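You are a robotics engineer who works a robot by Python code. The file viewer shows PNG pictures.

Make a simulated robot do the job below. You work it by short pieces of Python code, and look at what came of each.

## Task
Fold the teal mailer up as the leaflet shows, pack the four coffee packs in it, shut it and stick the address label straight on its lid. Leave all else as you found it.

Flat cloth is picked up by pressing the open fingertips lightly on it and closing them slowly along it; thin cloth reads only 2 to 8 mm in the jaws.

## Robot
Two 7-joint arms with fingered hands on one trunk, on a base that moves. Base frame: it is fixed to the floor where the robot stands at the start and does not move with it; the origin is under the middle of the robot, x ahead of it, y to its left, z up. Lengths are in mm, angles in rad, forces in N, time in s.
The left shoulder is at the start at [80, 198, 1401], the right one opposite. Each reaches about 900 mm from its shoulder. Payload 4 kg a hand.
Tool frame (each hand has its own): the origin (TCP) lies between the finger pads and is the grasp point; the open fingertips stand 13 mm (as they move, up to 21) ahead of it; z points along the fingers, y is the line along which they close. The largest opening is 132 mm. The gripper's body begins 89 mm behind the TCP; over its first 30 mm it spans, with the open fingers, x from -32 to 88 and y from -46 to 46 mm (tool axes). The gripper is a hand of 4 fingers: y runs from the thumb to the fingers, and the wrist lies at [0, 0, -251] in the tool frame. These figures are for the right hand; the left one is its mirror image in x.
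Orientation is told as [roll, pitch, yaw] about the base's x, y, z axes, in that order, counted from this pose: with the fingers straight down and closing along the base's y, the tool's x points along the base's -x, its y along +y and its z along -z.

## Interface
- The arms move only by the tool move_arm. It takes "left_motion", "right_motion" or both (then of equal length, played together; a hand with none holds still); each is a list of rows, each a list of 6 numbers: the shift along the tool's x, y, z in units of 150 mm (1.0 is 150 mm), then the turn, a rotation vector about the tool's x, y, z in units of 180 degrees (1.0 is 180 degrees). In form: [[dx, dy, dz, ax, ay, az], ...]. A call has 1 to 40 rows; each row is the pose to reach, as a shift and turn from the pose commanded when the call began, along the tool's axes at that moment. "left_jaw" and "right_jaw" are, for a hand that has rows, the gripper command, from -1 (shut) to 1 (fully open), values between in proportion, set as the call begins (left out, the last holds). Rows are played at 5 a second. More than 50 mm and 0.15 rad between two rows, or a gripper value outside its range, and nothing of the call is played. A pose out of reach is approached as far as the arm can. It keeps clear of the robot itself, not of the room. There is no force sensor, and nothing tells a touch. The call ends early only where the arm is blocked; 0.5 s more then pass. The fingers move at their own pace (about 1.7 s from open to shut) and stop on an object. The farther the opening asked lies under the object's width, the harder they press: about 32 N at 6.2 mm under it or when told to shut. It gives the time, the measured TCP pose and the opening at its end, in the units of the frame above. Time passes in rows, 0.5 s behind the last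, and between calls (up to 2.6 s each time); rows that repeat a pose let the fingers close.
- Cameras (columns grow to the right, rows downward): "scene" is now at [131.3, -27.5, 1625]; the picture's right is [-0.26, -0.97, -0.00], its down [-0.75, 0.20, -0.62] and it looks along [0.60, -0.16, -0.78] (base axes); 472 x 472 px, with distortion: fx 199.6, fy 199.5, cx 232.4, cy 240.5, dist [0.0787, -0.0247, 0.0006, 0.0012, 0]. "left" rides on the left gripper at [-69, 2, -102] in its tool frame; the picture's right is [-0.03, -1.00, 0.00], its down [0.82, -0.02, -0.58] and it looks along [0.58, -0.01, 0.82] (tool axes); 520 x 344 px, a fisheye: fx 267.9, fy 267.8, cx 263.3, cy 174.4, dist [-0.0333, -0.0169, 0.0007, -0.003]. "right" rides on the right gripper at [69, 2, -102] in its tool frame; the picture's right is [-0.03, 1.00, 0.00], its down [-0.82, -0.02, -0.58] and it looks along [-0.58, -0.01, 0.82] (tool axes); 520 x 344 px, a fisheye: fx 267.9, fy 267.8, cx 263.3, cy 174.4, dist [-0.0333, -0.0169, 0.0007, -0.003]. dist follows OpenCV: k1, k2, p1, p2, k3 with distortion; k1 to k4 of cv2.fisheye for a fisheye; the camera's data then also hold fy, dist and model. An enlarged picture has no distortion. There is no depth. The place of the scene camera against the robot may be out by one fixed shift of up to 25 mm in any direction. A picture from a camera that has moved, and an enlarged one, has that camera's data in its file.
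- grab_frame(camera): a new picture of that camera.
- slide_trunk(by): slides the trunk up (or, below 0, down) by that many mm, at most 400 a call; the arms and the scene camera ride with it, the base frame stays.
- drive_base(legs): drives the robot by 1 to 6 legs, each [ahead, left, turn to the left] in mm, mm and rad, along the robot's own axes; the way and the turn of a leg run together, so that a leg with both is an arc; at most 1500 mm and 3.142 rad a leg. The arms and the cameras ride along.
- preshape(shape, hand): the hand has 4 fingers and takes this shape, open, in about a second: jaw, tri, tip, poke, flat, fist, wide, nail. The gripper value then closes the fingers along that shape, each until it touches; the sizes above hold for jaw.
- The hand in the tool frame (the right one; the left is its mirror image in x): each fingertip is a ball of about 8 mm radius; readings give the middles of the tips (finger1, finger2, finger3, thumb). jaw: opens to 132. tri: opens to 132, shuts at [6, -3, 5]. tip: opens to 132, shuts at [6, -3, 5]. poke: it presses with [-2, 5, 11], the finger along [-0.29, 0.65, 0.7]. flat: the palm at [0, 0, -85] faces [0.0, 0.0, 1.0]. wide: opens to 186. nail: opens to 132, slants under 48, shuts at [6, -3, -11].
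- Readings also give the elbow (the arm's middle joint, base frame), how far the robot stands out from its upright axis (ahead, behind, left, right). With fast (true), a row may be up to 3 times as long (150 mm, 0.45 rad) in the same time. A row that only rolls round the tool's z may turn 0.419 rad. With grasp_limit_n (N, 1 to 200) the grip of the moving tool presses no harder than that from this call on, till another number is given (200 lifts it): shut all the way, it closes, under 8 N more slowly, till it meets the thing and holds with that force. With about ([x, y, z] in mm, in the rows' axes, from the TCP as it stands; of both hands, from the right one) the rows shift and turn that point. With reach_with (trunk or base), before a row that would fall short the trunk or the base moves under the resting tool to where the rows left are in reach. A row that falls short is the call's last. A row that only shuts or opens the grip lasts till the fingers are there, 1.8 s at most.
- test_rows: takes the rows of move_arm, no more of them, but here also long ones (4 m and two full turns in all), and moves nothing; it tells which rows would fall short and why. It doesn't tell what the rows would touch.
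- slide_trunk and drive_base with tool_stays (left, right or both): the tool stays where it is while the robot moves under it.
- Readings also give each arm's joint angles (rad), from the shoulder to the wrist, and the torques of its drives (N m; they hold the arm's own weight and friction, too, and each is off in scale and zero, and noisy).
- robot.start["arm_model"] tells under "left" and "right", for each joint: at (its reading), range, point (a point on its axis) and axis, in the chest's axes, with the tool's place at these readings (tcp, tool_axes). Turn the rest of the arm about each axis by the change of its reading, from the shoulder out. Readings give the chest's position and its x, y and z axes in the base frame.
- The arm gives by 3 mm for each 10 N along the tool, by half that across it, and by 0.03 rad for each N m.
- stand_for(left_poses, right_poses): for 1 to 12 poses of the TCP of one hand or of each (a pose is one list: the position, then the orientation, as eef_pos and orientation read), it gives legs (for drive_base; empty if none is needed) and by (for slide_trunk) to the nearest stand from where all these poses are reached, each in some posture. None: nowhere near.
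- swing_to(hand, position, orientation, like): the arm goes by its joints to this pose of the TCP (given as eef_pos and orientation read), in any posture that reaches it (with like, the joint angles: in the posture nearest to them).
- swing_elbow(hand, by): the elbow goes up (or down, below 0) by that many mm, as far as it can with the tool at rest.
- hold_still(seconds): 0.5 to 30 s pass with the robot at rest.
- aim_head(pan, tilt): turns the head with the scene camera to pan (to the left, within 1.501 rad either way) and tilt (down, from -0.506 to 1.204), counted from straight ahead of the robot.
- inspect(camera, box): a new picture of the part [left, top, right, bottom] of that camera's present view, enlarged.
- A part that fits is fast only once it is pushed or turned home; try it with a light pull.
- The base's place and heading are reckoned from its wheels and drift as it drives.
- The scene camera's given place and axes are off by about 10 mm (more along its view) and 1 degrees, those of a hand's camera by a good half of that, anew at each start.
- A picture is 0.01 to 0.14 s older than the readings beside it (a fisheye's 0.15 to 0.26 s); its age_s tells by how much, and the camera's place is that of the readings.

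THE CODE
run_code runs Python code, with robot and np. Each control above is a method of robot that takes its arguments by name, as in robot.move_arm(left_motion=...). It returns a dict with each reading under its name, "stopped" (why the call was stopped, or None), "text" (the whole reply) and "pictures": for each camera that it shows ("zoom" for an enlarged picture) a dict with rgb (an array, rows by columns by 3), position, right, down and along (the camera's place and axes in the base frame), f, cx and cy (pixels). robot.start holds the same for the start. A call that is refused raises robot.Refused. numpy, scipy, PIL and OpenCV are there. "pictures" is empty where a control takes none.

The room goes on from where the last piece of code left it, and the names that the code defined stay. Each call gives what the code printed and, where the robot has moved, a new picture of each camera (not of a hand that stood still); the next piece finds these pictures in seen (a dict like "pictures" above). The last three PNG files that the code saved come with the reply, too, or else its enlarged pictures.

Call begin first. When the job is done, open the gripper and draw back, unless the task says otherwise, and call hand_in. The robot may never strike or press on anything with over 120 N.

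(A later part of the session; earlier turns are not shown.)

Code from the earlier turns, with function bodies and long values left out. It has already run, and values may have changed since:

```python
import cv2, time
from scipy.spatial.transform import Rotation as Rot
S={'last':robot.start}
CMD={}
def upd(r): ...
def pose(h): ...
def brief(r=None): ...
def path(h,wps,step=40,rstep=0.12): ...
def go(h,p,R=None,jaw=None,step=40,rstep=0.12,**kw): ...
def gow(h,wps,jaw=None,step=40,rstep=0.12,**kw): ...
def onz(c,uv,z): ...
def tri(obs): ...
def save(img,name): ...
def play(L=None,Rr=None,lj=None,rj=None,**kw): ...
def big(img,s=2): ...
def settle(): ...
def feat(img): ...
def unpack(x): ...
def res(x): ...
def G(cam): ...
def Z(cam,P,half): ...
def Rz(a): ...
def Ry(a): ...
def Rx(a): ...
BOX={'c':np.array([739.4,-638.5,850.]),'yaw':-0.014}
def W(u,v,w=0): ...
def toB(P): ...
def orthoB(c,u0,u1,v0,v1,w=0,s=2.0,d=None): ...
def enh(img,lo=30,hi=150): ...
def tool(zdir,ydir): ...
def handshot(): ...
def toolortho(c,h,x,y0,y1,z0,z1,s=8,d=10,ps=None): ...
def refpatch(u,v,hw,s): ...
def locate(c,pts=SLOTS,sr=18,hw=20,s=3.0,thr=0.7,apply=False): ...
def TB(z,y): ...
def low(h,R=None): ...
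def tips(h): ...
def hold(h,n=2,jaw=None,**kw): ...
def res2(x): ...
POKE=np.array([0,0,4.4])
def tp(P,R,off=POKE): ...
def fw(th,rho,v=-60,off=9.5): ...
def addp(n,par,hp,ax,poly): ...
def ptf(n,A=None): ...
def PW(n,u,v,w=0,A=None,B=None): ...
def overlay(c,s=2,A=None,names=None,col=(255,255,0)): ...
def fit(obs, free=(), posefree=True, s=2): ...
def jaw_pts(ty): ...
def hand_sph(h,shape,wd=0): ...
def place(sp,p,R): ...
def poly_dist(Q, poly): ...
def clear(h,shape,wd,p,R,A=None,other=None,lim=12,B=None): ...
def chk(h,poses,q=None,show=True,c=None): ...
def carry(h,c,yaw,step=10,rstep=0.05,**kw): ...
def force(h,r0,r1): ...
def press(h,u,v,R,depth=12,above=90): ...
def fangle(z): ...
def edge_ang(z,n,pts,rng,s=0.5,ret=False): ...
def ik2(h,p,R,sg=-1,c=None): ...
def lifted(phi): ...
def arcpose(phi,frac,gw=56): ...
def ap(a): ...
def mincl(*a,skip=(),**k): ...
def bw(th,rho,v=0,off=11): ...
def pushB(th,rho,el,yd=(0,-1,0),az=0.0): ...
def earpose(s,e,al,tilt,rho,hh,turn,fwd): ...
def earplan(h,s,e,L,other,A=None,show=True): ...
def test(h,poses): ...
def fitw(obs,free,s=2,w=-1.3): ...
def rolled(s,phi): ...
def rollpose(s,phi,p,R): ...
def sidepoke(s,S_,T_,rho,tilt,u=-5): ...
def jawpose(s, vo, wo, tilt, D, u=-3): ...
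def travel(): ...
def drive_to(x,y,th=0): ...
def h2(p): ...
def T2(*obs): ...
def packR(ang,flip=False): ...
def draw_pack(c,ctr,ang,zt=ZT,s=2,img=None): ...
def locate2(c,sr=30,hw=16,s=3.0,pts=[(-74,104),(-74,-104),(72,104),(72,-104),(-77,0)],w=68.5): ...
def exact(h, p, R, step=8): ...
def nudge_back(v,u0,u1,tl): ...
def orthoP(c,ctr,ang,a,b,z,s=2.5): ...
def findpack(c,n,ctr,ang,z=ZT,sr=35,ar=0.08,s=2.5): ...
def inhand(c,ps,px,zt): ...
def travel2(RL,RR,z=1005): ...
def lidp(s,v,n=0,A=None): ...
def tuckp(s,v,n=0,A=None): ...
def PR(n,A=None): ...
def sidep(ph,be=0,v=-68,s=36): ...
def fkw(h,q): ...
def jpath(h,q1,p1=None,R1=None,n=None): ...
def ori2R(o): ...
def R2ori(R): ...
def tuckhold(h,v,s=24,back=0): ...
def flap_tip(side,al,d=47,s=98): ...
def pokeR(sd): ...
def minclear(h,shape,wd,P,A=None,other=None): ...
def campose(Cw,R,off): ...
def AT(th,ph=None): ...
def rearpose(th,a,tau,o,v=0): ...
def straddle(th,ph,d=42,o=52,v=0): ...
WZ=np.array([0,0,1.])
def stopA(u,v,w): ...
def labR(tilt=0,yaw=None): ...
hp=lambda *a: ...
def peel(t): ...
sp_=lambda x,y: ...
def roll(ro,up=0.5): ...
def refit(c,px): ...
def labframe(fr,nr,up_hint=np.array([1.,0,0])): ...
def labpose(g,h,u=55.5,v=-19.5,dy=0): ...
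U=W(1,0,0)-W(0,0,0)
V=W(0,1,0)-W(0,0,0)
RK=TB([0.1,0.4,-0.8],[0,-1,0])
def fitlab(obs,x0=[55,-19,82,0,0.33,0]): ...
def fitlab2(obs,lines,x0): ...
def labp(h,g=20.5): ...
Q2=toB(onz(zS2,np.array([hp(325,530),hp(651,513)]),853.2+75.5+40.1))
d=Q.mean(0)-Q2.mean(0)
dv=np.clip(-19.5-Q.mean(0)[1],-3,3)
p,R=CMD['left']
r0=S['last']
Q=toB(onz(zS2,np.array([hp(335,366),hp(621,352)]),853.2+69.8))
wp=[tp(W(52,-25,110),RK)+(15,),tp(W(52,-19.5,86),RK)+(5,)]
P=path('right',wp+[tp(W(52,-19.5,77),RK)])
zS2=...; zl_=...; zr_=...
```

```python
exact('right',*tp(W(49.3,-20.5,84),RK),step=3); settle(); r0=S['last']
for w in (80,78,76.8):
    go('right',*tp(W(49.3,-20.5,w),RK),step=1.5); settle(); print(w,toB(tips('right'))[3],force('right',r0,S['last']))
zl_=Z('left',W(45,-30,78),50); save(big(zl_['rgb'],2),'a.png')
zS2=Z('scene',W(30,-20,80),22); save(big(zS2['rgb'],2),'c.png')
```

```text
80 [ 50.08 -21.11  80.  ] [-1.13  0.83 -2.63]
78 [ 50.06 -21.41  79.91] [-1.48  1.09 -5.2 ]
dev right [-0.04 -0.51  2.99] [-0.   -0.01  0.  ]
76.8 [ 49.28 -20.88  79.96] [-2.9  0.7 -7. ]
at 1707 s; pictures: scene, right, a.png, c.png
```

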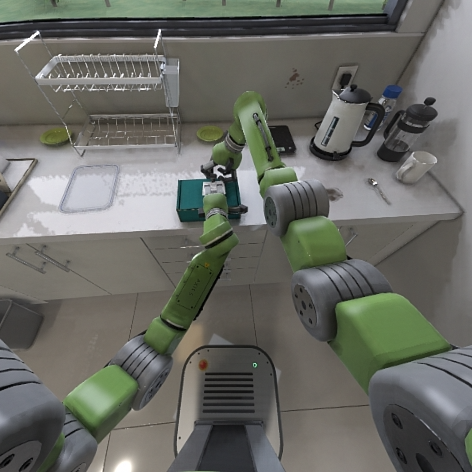

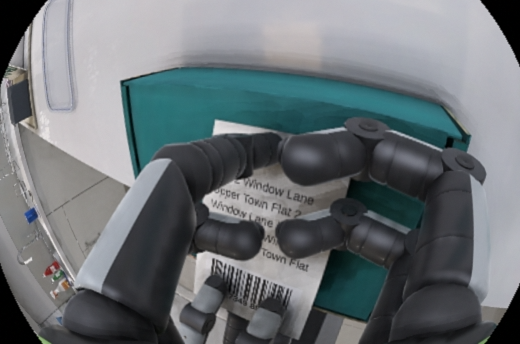

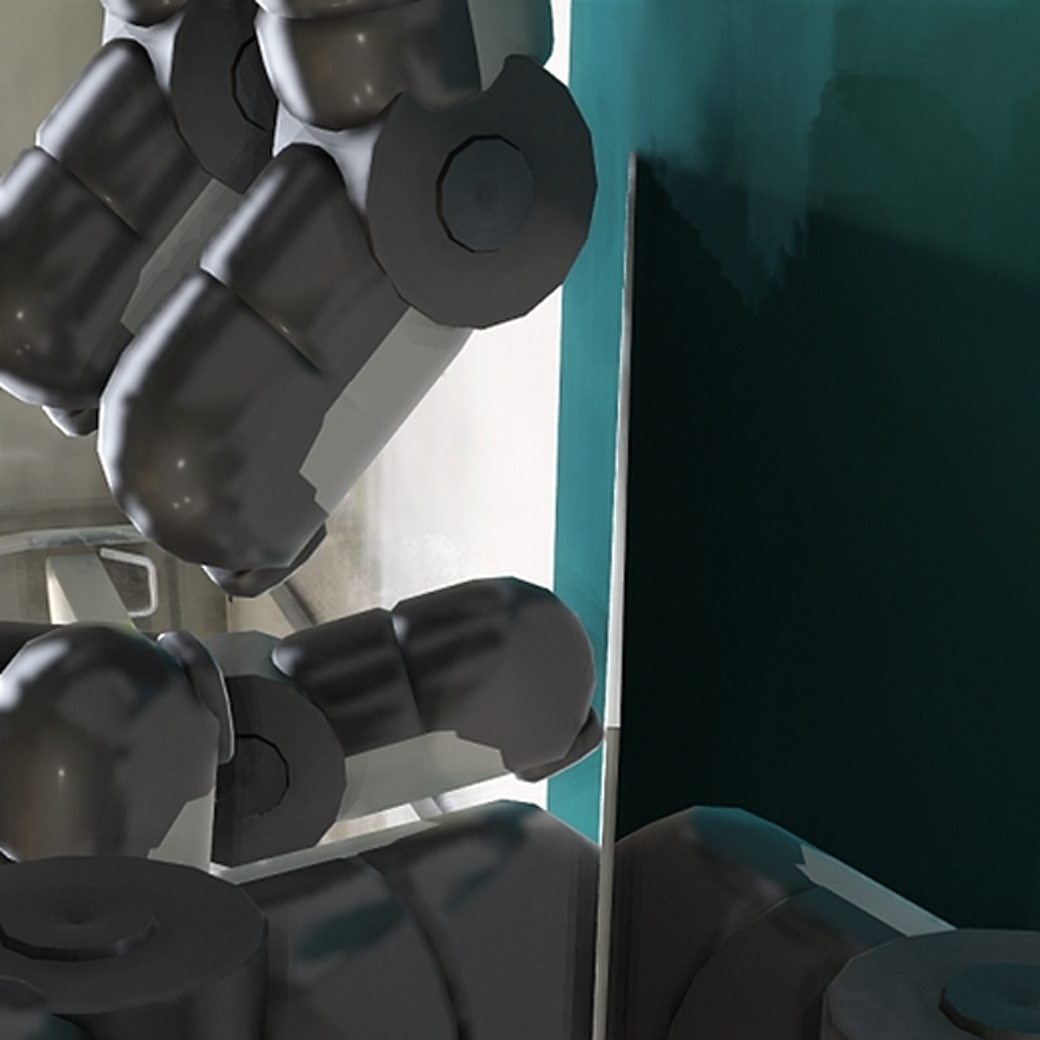

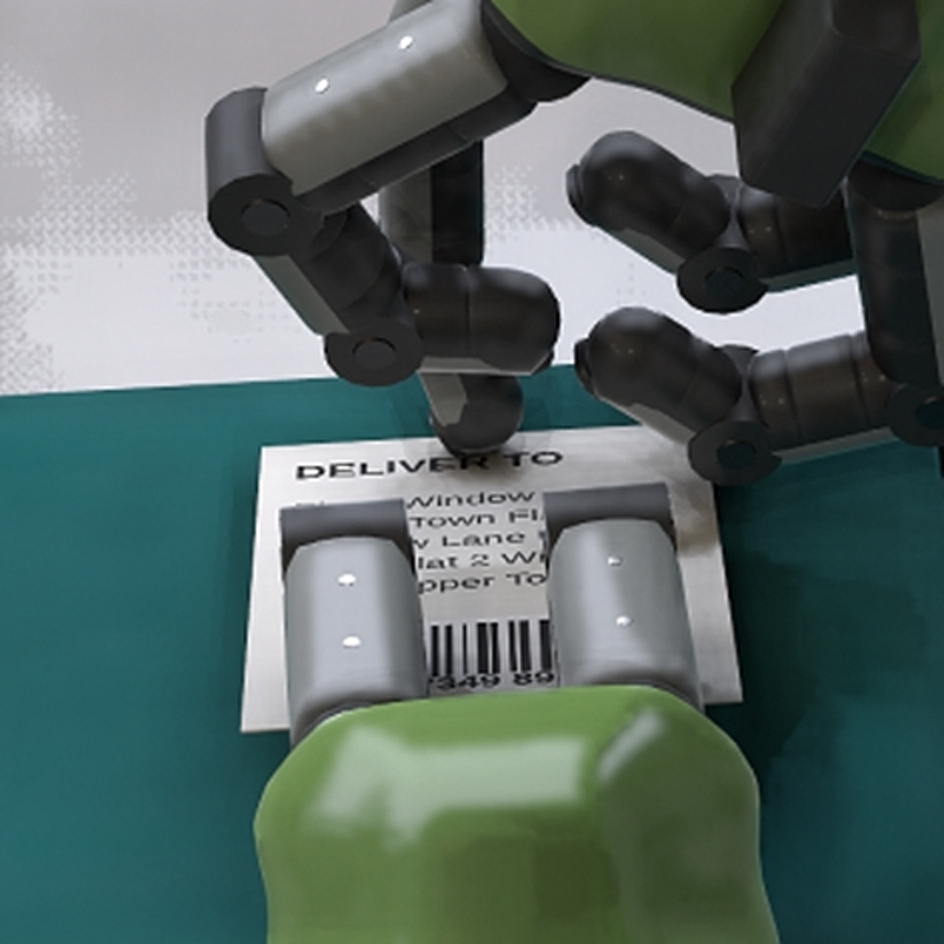

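```python
p,R=CMD['left']; OPN=8
def Clow(p,R,o): return p+R@np.array([0,-(o/2+8),5])
print(toB(Clow(*pose('left'),OPN)), np.degrees(np.arcsin(-R[2,2])))
Cl0=toB(Clow(p,R,OPN)); Rl0=R.copy(); BB=dict(BOX,c=W(3,0,-2.5))
def lowp(du,w,dp):
    R=Rot.from_rotvec(V*np.radians(dp)).as_matrix()@Rl0; return W(Cl0[0]+du,Cl0[1],w)-R@np.array([0,-(OPN/2+8),5]),R
plan=[(0,Cl0[2],0),(0,Cl0[2],6),(-1,90,11),(-2,84,14),(-10,82,14),(-22,80,14),(-50,82,14)]
oth=('right','poke',0,*CMD['right'])
for a in plan: print(a,clear('left','jaw',OPN,*lowp(*a),other=oth,B=BB))
print(test('left',path('left',[lowp(*a) for a in plan])))
```

```text
[-39.31 -21.41  88.92] 19.134933262997663
(0, np.float64(89.12355294769975), 0) {'F': (2.7, 'f3m'), 'lid': (1.3, 'f3m'), 'tuck': (3.5, 'f3m'), 'hand': (38.3, 'f0m', 'lamp')}
(0, np.float64(89.12355294769975), 6) {'F': (6.1, 'f3m'), 'lid': (3.5, 'f3m'), 'tuck': (6.4, 'f3m'), 'hand': (34.7, 'f0m', 'lamp')}
(-1, 90, 11) {'F': (9.1, 'f3m'), 'lid': (6.2, 'f3m'), 'tuck': (8.9, 'f3m'), 'hand': (31.5, 'f0m', 'lamp')}
(-2, 84, 14) {'F': (4.6, 'f3m'), 'lid': (1.4, 'f3m'), 'tuck': (3.9, 'f3m'), 'hand': (31.7, 'f0p', 'lamp')}
(-10, 82, 14) {'F': (1.4, 'f3m'), 'lid': (2.4, 'f3d'), 'tuck': (3.2, 'f3m'), 'hand': (38.2, 'f0p', 'lamp')}
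(-22, 80, 14) {'F': (3.0, 'f3d'), 'lid': (3.5, 'f3d'), 'tuck': (5.1, 'f3d')}
(-50, 82, 14) {}
every row is in reach
True
at 1707 s; pictures: scene
```

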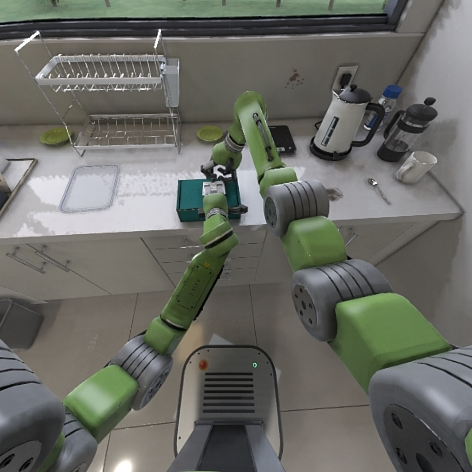

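```python
plan=[(0,91.5,1),(0,91,6),(-1,90,11),(-2,86,15)]
play(L=[lowp(*plan[0])]*3,lj=OPN/66-1); brief()
gow('left',[lowp(*a)+(3,) for a in plan[1:]],rstep=0.04); settle()
zl_=Z('left',W(-10,-30,78),100); save(big(zl_['rgb'],2),'a.png')
zr_=G('right'); save(big(zr_['rgb'],2),'b.png')
zS2=Z('scene',W(20,-20,80),24); save(big(zS2['rgb'],2),'c.png'); print(force('right',r0,S['last']))
```

```text
t 1708.2 stopped None
  left [717.5, -570.2, 958.1] [1.22, 0.006, -1.444] w 9.1 jaw q [-0.548, -0.353, 0.859, 1.522, -0.412, -1.222, 1.038] elb [234.2, -449.0, 942.6]
  right [807.5, -565.2, 937.2] [-0.458, 0.131, -3.05] w 0.0 poke q [-0.227, 0.934, 0.489, 0.333, 1.042, -1.894, 2.323] elb [487.3, -749.2, 1140.6]
[-4.27 -0.99 -4.59]
at 1711 s; pictures: scene, left, a.png, b.png, c.png
```

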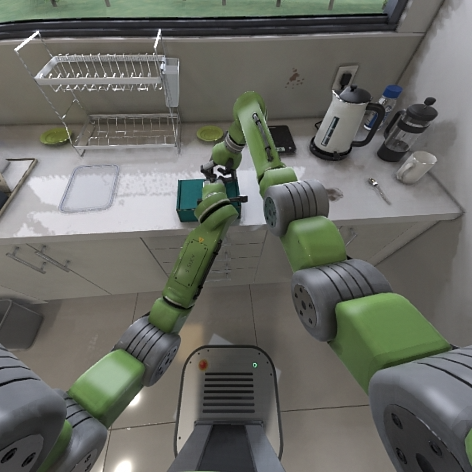

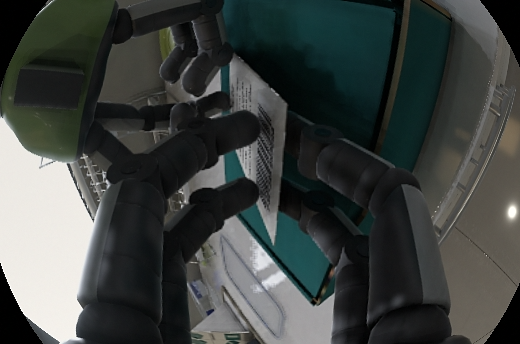

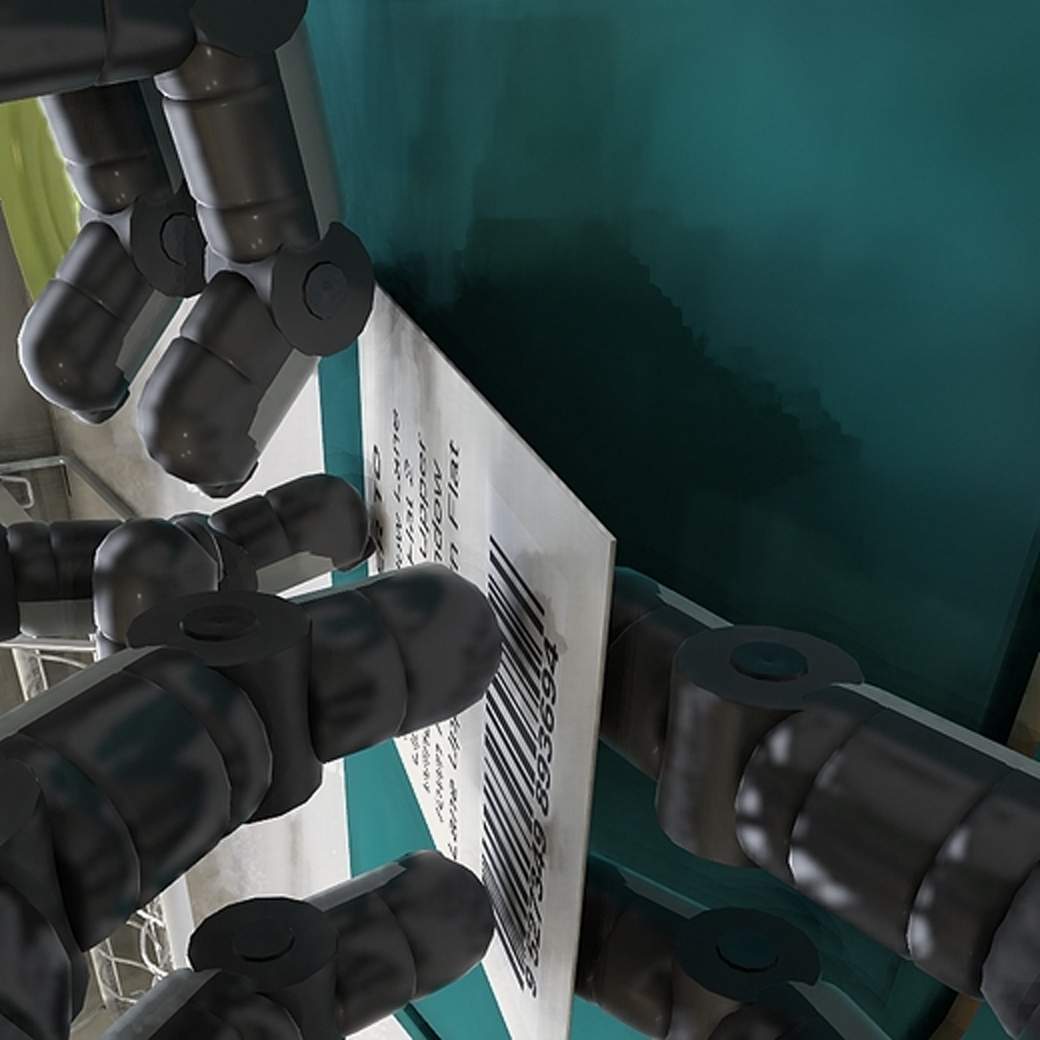

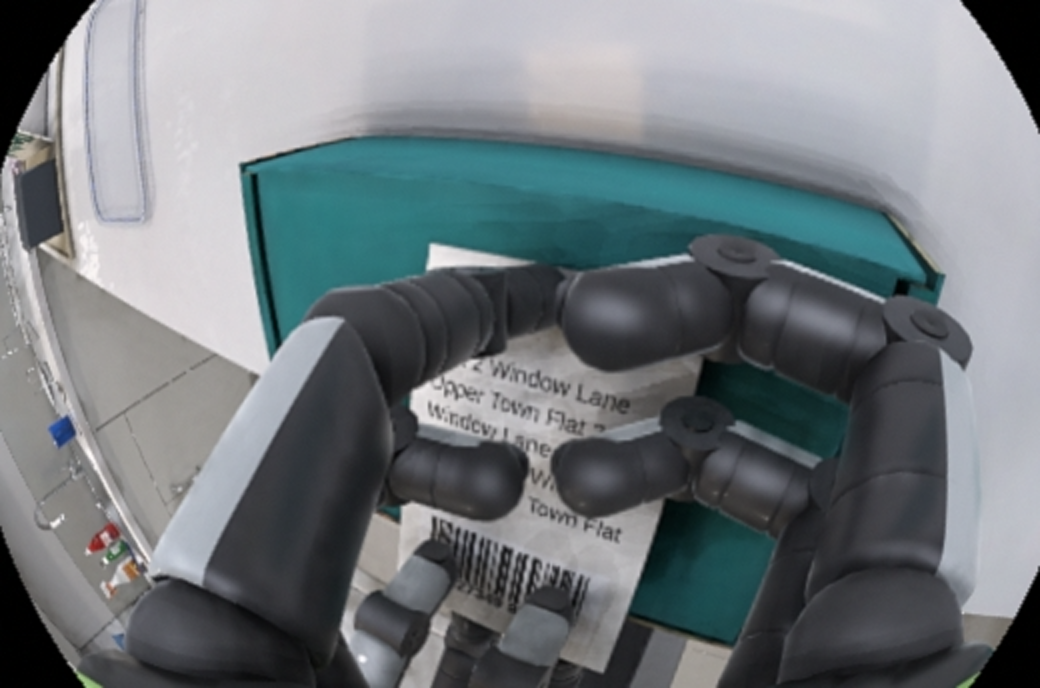

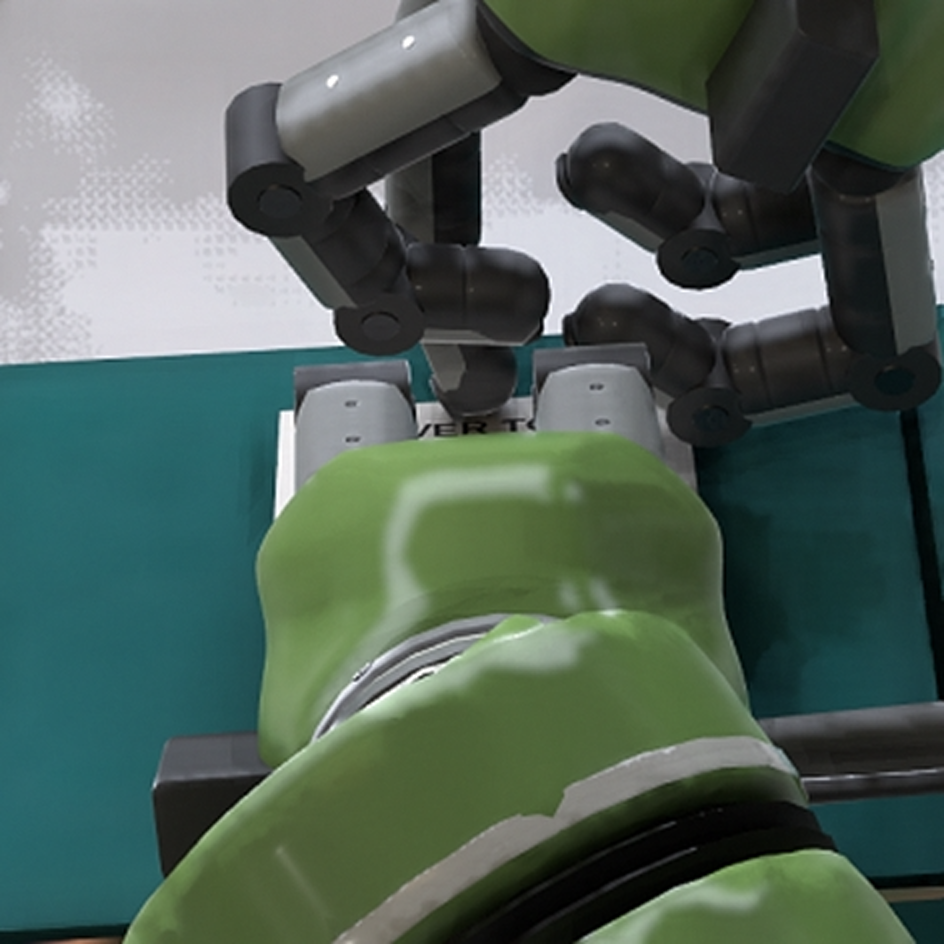

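```python
go('right',*tp(W(49.3,-20.5,76.0),RK),step=1)
gow('left',[lowp(-10,84,15)+(2.5,),lowp(-24,81.5,15)+(2.5,),lowp(-50,84,15)+(8,)],rstep=0.04); settle()
zl_=Z('left',W(-10,-30,70),100); save(big(zl_['rgb'],2),'a.png')
zr_=G('right'); save(big(zr_['rgb'],2),'b.png'); print(force('right',r0,S['last']),toB(tips('right'))[3])
save(orthoB(zr_,-85,85,-120,120,69.3,3.5,d=20),'c.png')
```

```text
dev right [0.06 0.79 3.79] [-0.   -0.01  0.  ]
[-1.33 -0.02 -4.46] [ 48.3  -19.67  77.09]
at 1715 s; pictures: scene, left, a.png, b.png, c.png
```

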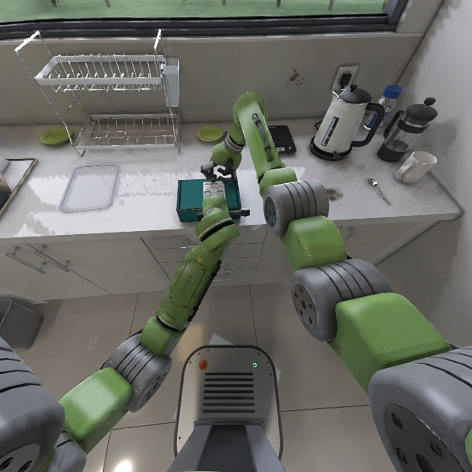

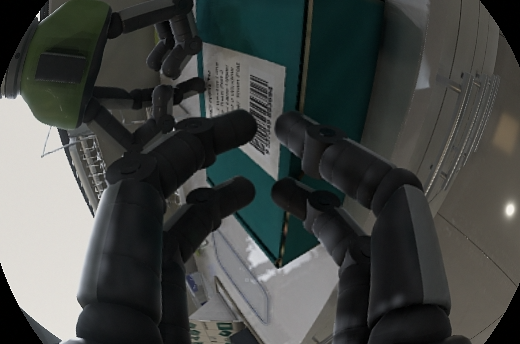

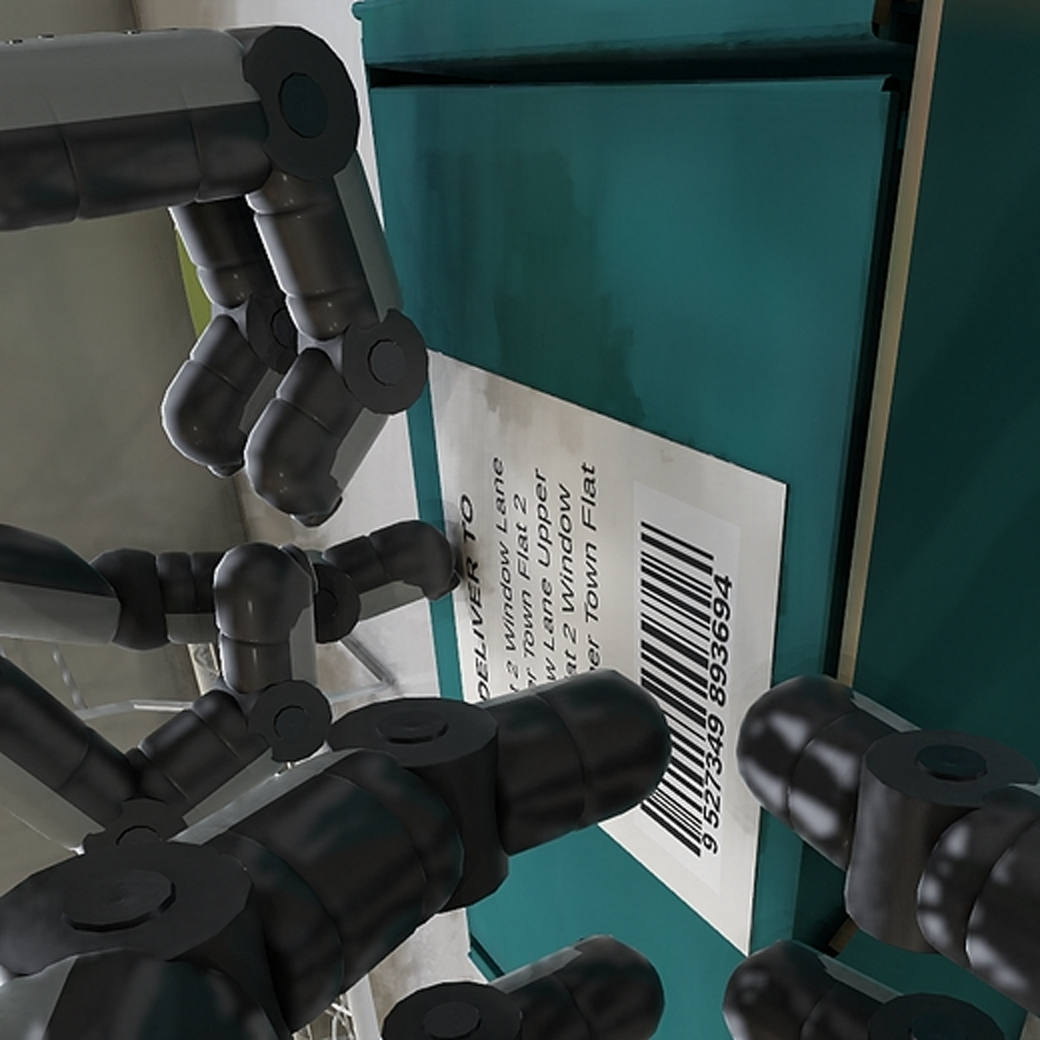

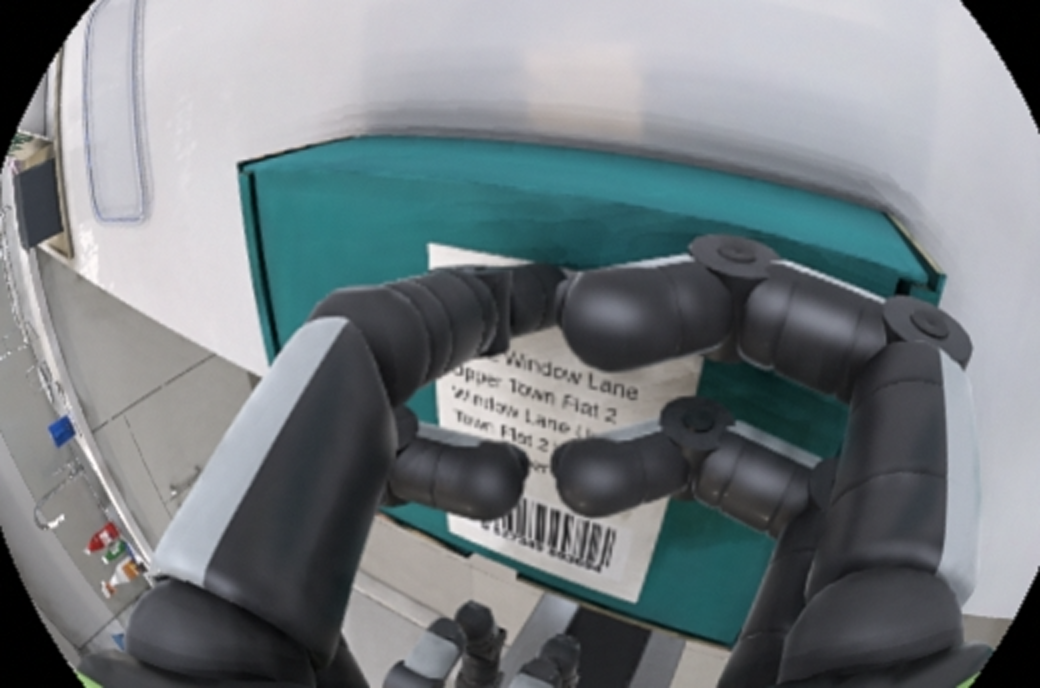

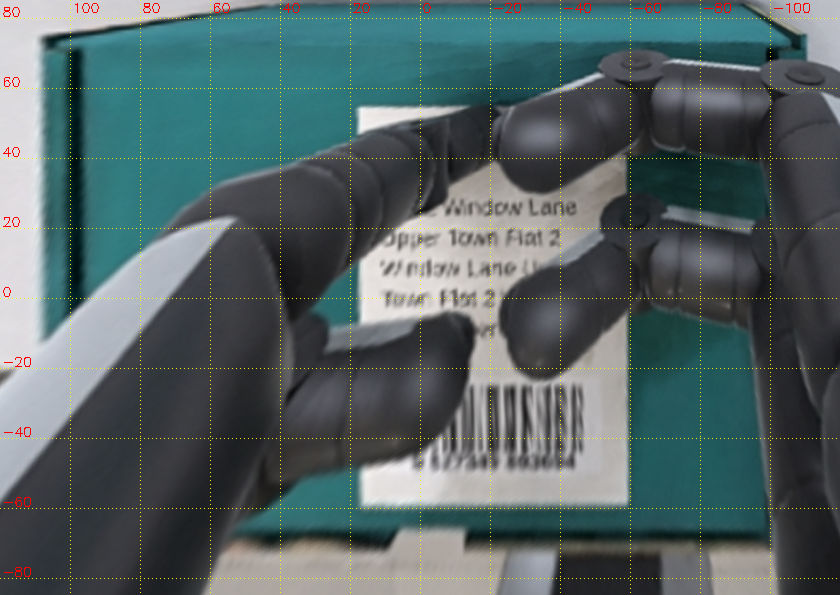

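```python
upd(robot.hold_still(seconds=1.5))
p,R=CMD['left']; gow('left',[(p-U*15+WZ*40,R,12),(p+U*10+WZ*70+V*200,R,30)])
gow('right',[tp(W(49,-20.5,90),RK)+(4,),tp(W(40,-150,150),RK)+(25,)]); settle(); settle()
zc=Z('scene',W(0,0,60),42); save(orthoB(zc,-100,100,-130,130,69.5,3.5,d=20),'b.png'); save(big(zc['rgb'],2),'a.png'); brief()
```

```text
t 1723.9 stopped None
  left [664.3, -375.9, 1019.8] [0.974, 0.011, -1.454] w 8.3 jaw q [0.075, -0.613, 1.199, 1.772, 0.457, -1.655, 0.52] elb [209.9, -419.1, 968.9]
  right [810.4, -693.7, 1006.2] [-0.454, 0.129, -3.05] w 0.0 poke q [-0.016, 0.913, 0.735, 0.23, 1.246, -2.196, 2.36] elb [483.9, -812.2, 1174.6]
at 1724 s; pictures: scene, right, left, b.png, a.png
```

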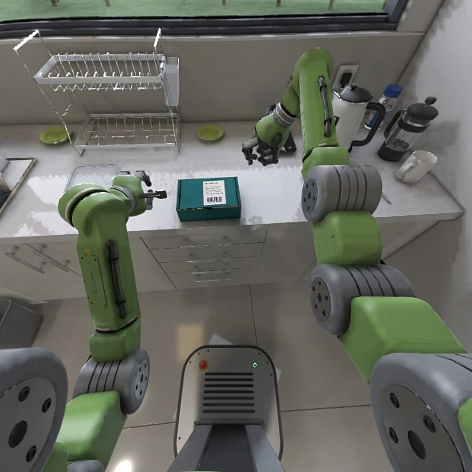

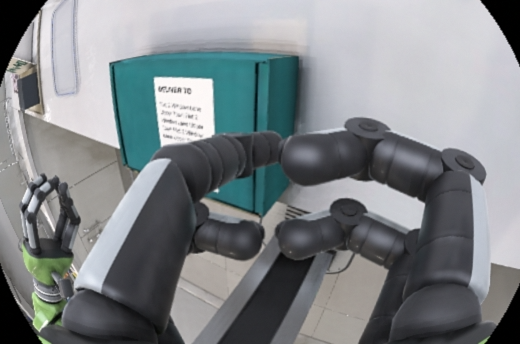

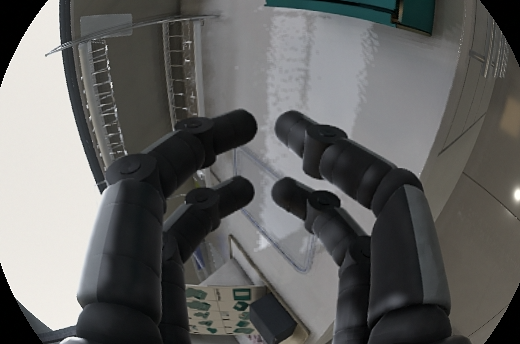

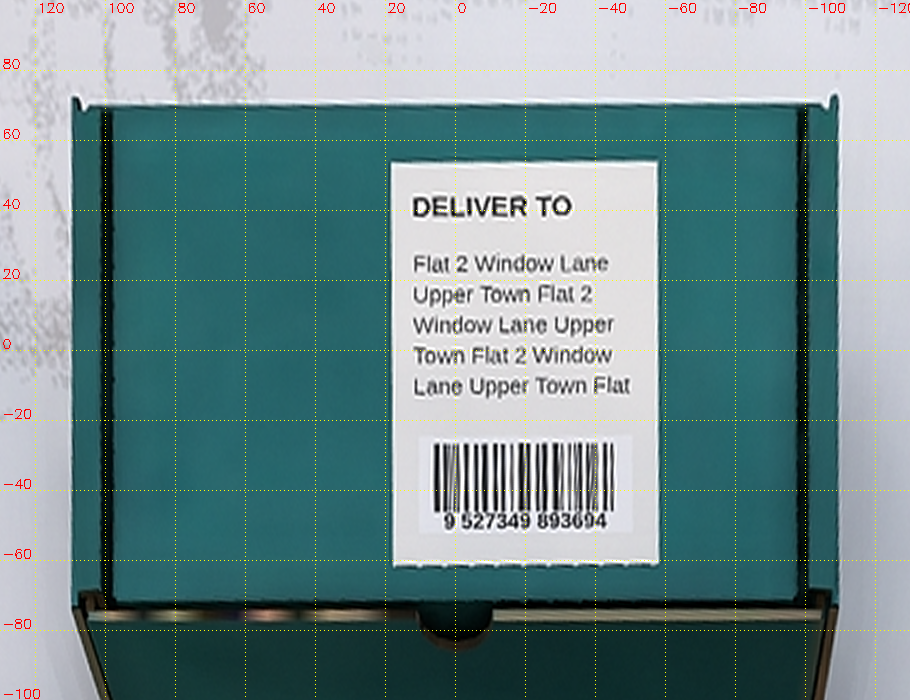

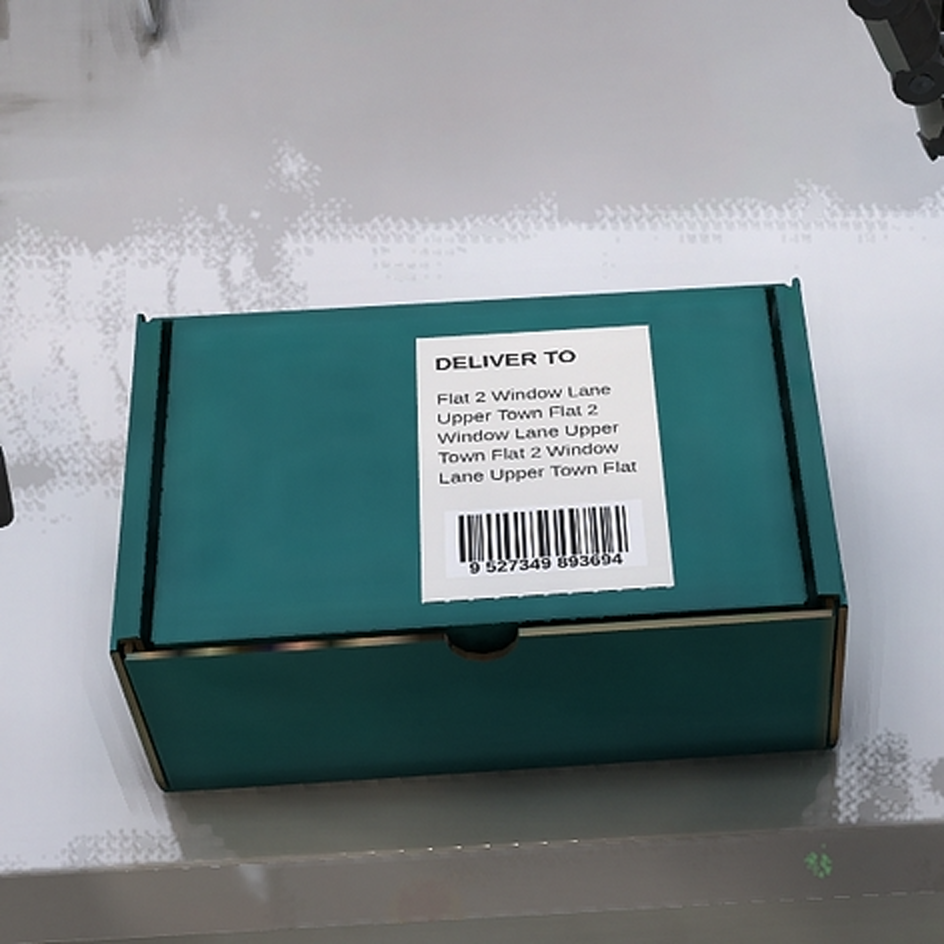

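```python
RK2=TB([0.12,0.25,-0.9],[0,-1,0])
def presspt(u,v,w0=80,wmin=67,devmax=3.6,holds=1.5,show=True):
    gow('right',[tp(W(u,v,92),RK2)+(20,)]); exact('right',*tp(W(u,v,w0+3),RK2),step=4); settle(); r0=S['last']; log=[]
    w=w0
    while w>=wmin:
        r=robot_quiet(lambda:go('right',*tp(W(u,v,w),RK2),step=2)); settle(); dv=pose('right')[0][2]-CMD['right'][0][2]; f=force('right',r0,S['last'])[2]
        log.append((round(w,1),round(float(toB(pose('right')[0]+pose('right')[1]@POKE)[2]),1),round(float(f),1)))
        if dv>devmax or f<-11 or r['bad']: break
        w-=1.5
    upd(robot.hold_still(seconds=holds)); print((u,v),log)
    go('right',*tp(W(u,v,90),RK2),step=4)
import io,contextlib
def robot_quiet(f):
    b=io.StringIO()
    with contextlib.redirect_stdout(b): r=f()
    if 'STOP' in b.getvalue(): print(b.getvalue())
    return r
print(test('right',path('right',[tp(W(u,v,72),RK2) for u,v in((0,-20),(45,8),(45,-48),(-50,-48),(-50,8))])))
go('right',*tp(W(10,-40,120),RK2),step=25)
presspt(-3,-20)
zc2=Z('scene',W(-50,80,70),22); save(big(zc2['rgb'],1.5),'a.png')
```

```text
every row is in reach
True
(-3, -20) [(80, 80.1, 0.5), (78.5, 78.6, 0.2), (77.0, 77.3, -1.1), (75.5, 76.0, -2.3), (74.0, 76.1, -3.7), (72.5, 76.8, -6.7)]
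at 1739 s; pictures: scene, right, a.png
```

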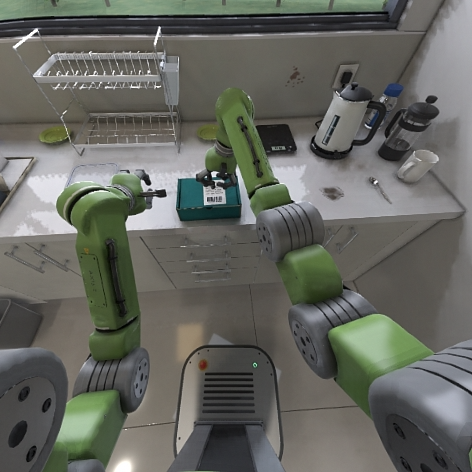

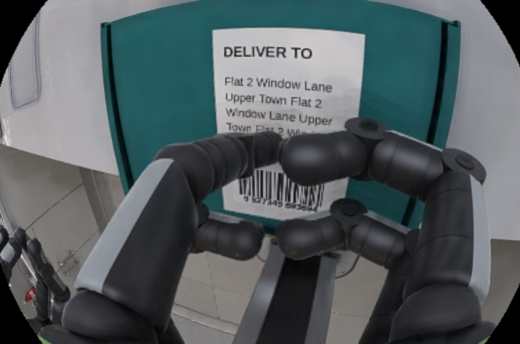

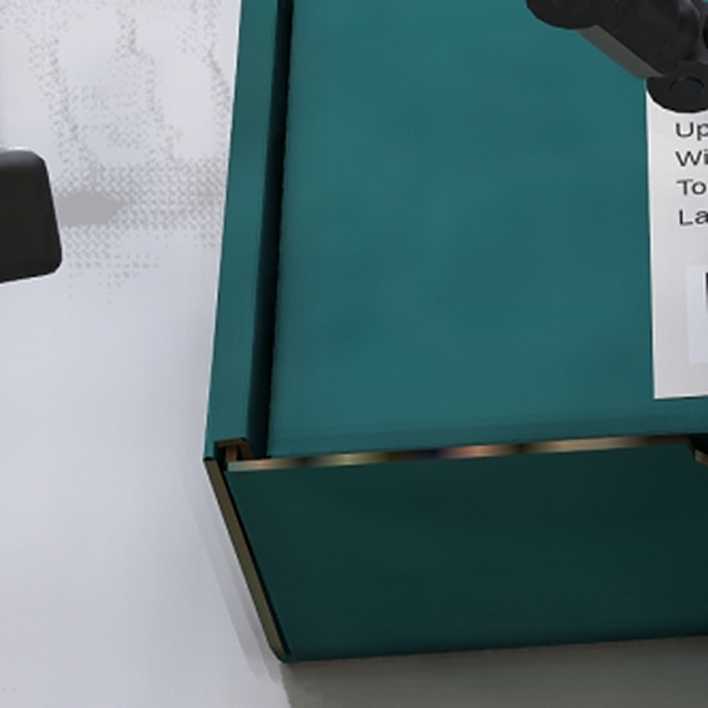

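```python
for u,v in((42,6),(42,-20),(42,-46),(-3,-46),(-48,-46),(-48,-20),(-48,6),(-3,6),(20,-20),(-25,-20)):
    presspt(u,v,w0=76,wmin=67,devmax=4.6,holds=1.5)
presspt(-3,-20,w0=76,wmin=66,devmax=6.5,holds=3)
gow('right',[tp(W(10,-150,150),RK)+(25,)]); settle(); settle()
zc3=Z('scene',W(0,0,60),42); save(orthoB(zc3,-100,100,-130,130,68.5,3.5,d=20),'b.png'); save(big(zc3['rgb'],2),'a.png')
```

```text
(42, 6) [(76, 76.4, -3.2), (74.5, 77.2, -5.8), (73.0, 77.3, -8.4), (71.5, 77.0, -8.8)]
(42, -20) [(76, 78.5, -2.3), (74.5, 78.2, -3.6), (73.0, 78.0, -5.1)]
(42, -46) [(76, 78.5, -3.0), (74.5, 78.1, -4.3), (73.0, 77.4, -5.8), (71.5, 77.0, -8.0)]
(-3, -46) [(76, 77.2, -2.8), (74.5, 77.3, -4.7), (73.0, 76.3, -5.7), (71.5, 75.8, -8.8), (70.0, 76.9, -10.9)]
(-48, -46) [(76, 77.5, 0.7), (74.5, 75.2, -1.7), (73.0, 74.7, -2.8), (71.5, 74.7, -5.0), (70.0, 74.2, -6.6), (68.5, 74.5, -10.1)]
(-48, -20) [(76, 74.5, 0.4), (74.5, 73.9, -1.4), (73.0, 74.6, -2.4), (71.5, 74.5, -5.3), (70.0, 74.1, -6.4), (68.5, 74.5, -8.2)]
(-48, 6) [(76, 75.0, -0.2), (74.5, 75.0, -1.7), (73.0, 74.8, -4.9), (71.5, 74.7, -5.8), (70.0, 73.8, -7.9), (68.5, 73.6, -11.0)]
(-3, 6) [(76, 76.8, -1.8), (74.5, 77.0, -4.2), (73.0, 75.9, -6.1), (71.5, 75.6, -7.1), (70.0, 76.1, -10.0)]
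(20, -20) [(76, 77.3, -1.2), (74.5, 77.4, -4.2), (73.0, 77.9, -5.7)]
(-25, -20) [(76, 76.5, 0.5), (74.5, 75.5, -1.9), (73.0, 75.1, -3.6), (71.5, 75.0, -6.5), (70.0, 75.0, -8.8)]
(-3, -20) [(76, 77.9, -0.4), (74.5, 77.4, -2.2), (73.0, 76.0, -3.9), (71.5, 76.2, -5.6), (70.0, 76.0, -8.0), (68.5, 76.0, -9.3)]
at 1879 s; pictures: scene, right, b.png, a.png
```

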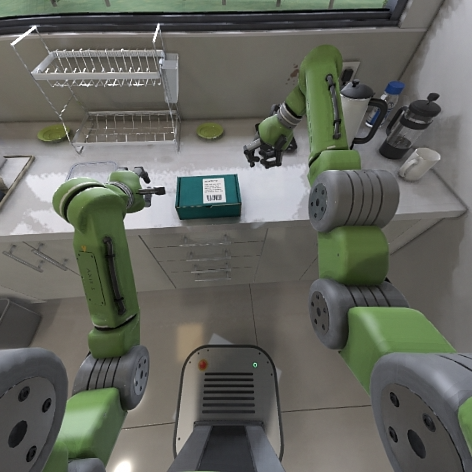

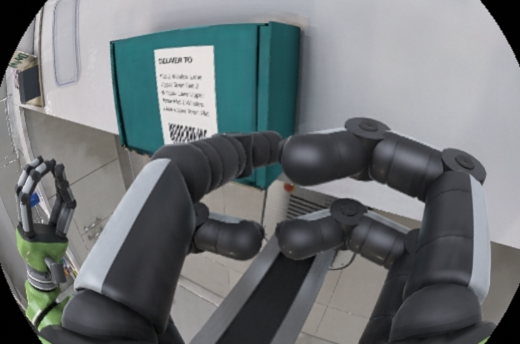

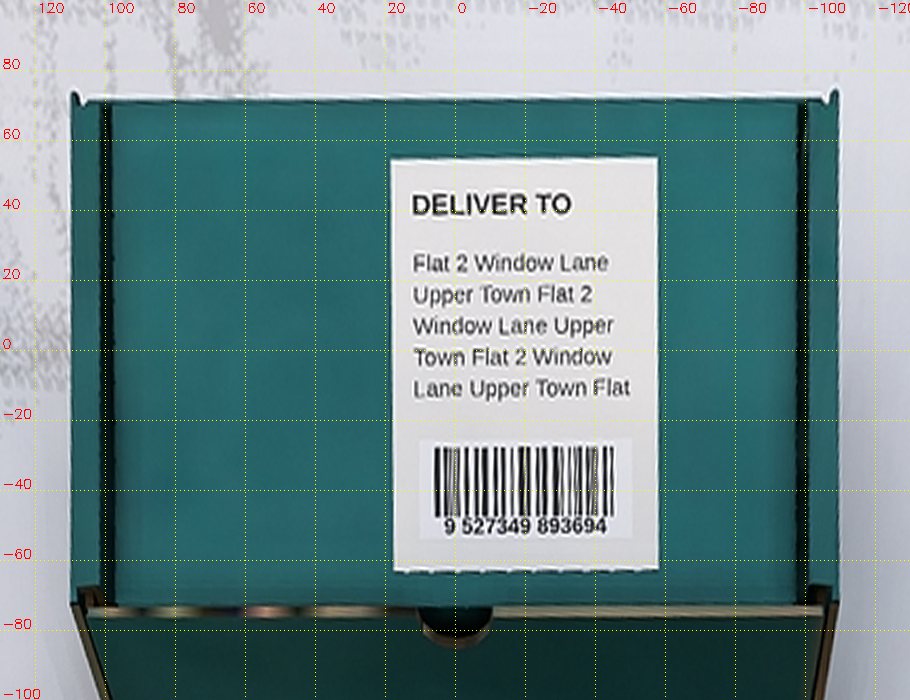

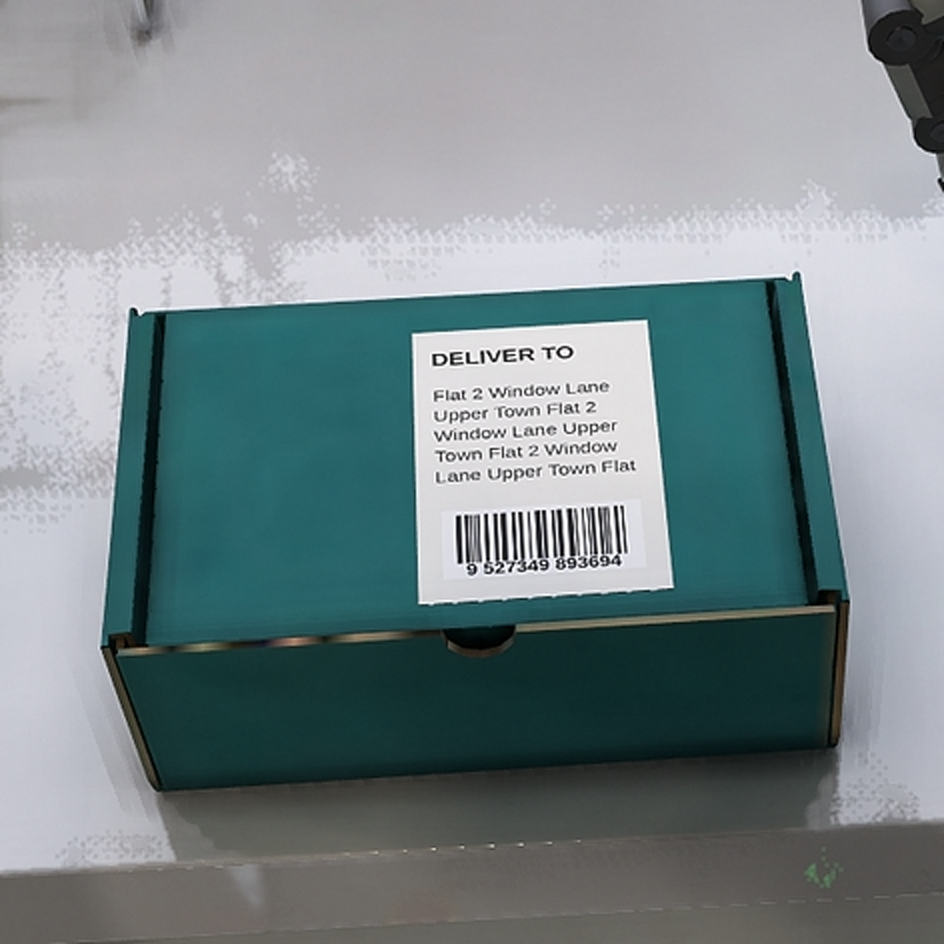

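```python
go('right',*tp(W(-3,-30,100),RK2),step=25); exact('right',*tp(W(-3,-24,82),RK2),step=4); settle(); r0=S['last']
robot_quiet(lambda:go('right',*tp(W(-3,-24,74.8),RK2),step=2)); settle(); print(force('right',r0,S['last']),toB(tips('right'))[3])
robot_quiet(lambda:go('right',*tp(W(-3,-16,74.8),RK2),step=1)); settle(); print(force('right',r0,S['last']),toB(tips('right'))[3])
gow('right',[tp(W(-3,-16,90),RK2)+(4,),tp(W(10,-150,150),RK)+(25,)]); settle(); settle()
zc4=Z('scene',W(0,0,60),42); a=orthoB(zc3,-100,100,-130,130,68.5,3.5); b=orthoB(zc4,-100,100,-130,130,68.5,3.5)
def shift(a,b,r0_,r1_,c0_,c1_):
    m=cv2.matchTemplate(b[r0_-30:r1_+30,c0_-40:c1_+40],a[r0_:r1_,c0_:c1_],cv2.TM_CCOEFF_NORMED); _,mx,_,l=cv2.minMaxLoc(m); return round((30-l[1])/3.5,1),round((40-l[0])/3.5,1),round(mx,2)
print('label top',shift(a,b,140,300,380,670),'label bottom',shift(a,b,420,585,380,670),'box BL',shift(a,b,70,180,50,140),'box FR',shift(a,b,540,640,770,860))
save(orthoB(zc4,-100,100,-130,130,68.5,3.5,d=20),'b.png')
```

```text
[-1.45 -0.68 -3.09] [ -4.81 -24.65  75.35]
[-0.66  1.22 -3.76] [ -3.04 -18.39  74.58]
label top (0.0, 0.0, 1.0) label bottom (0.0, 0.0, 1.0) box BL (0.0, 0.0, 1.0) box FR (0.0, 0.0, 1.0)
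at 1892 s; pictures: scene, b.png
```

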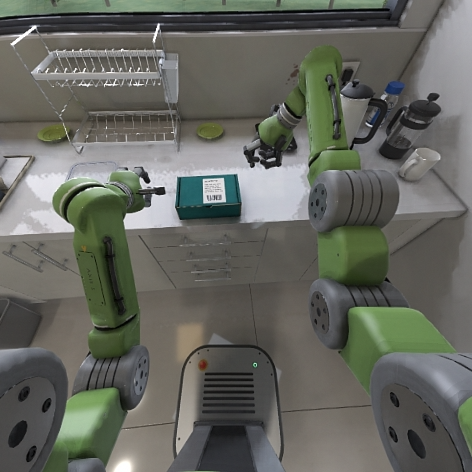

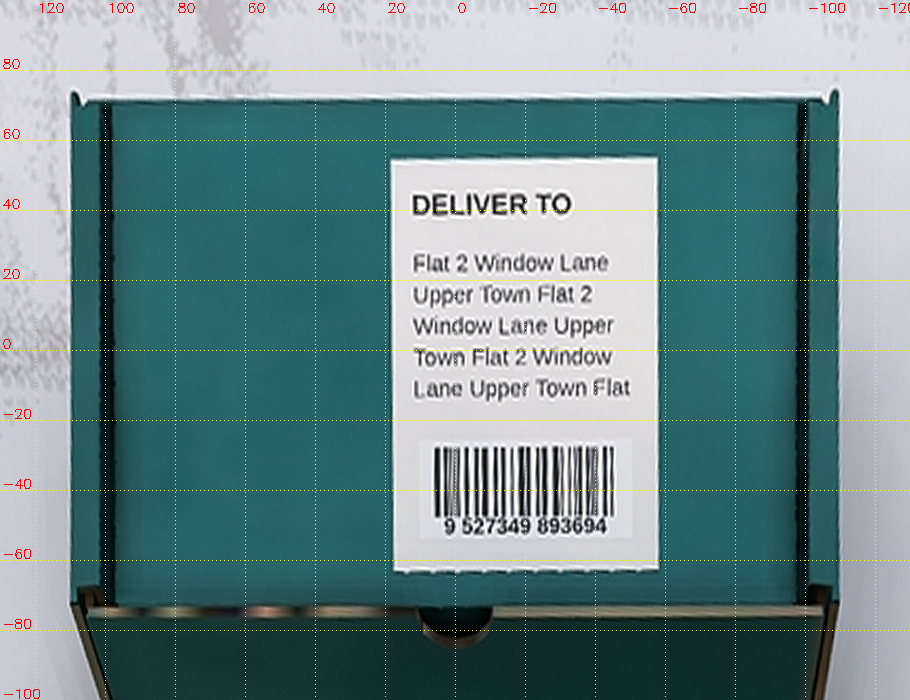

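```python
RK3=TB([0.68,0.12,-0.72],[0,-1,0])
print(clear('right','poke',0,*tp(W(-3,-24,76),RK3)))
sp,lab=hand_sph('right','poke',0); s_=place(sp,*tp(W(-3,-24,76),RK3)); m=np.array([not l.startswith('f3') for l in lab]); print((toB(s_[m,:3])[:,2]-s_[m,3]).min()-68)
P=path('right',[tp(W(-3,-40,115),RK3),tp(W(-3,-24,76),RK3)])
if test('right',P):
    go('right',*tp(W(-3,-40,115),RK3),step=25); exact('right',*tp(W(-3,-24,84),RK3),step=5); settle(); r0=S['last']
    for w in (78,76.5,75,73.5):
        robot_quiet(lambda:go('right',*tp(W(-3,-24,w),RK3),step=2)); settle(); f=force('right',r0,S['last']); t_=toB(pose('right')[0]+pose('right')[1]@POKE); print(w,f,t_)
        if f[2]<-2.5 and t_[2]-w>0.8: break
    zq=Z('scene',W(-3,-24,72),20); save(big(zq['rgb'],1.5),'a.png')
    robot_quiet(lambda:go('right',*tp(W(-3,-15,w),RK3),step=1)); settle(); print(force('right',r0,S['last']),toB(tips('right'))[3])
    gow('right',[tp(W(-3,-15,92),RK3)+(4,),tp(W(-10,-190,150),RK3)+(25,)]); settle(); settle()
    zc4=Z('scene',W(0,0,60),42); b=orthoB(zc4,-100,100,-130,130,68.5,3.5)
    print('label top',shift(a,b,140,300,380,670),'label bottom',shift(a,b,420,585,380,670),'box BL',shift(a,b,70,180,50,140),'box FR',shift(a,b,540,640,770,860))
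    save(orthoB(zc4,-100,100,-130,130,68.5,3.5,d=20),'b.png')
```

```text
{'lid': (-3.0, 'f3d')}
7.139059378854768
every row is in reach
78 [ 0.02  0.   -0.22] [ -3.9  -24.99  77.53]
76.5 [ 0.57 -0.04 -1.03] [ -2.23 -24.23  76.13]
75 [-0.77 -0.56 -2.86] [ -2.12 -23.14  76.34]
[-1.21 -0.14 -1.34] [ -3.17 -17.36  75.83]
label top (0.0, 0.0, 0.99) label bottom (0.0, 0.0, 0.98) box BL (0.0, 0.0, 1.0) box FR (0.0, 0.0, 1.0)
at 1908 s; pictures: scene, right, a.png, b.png
```

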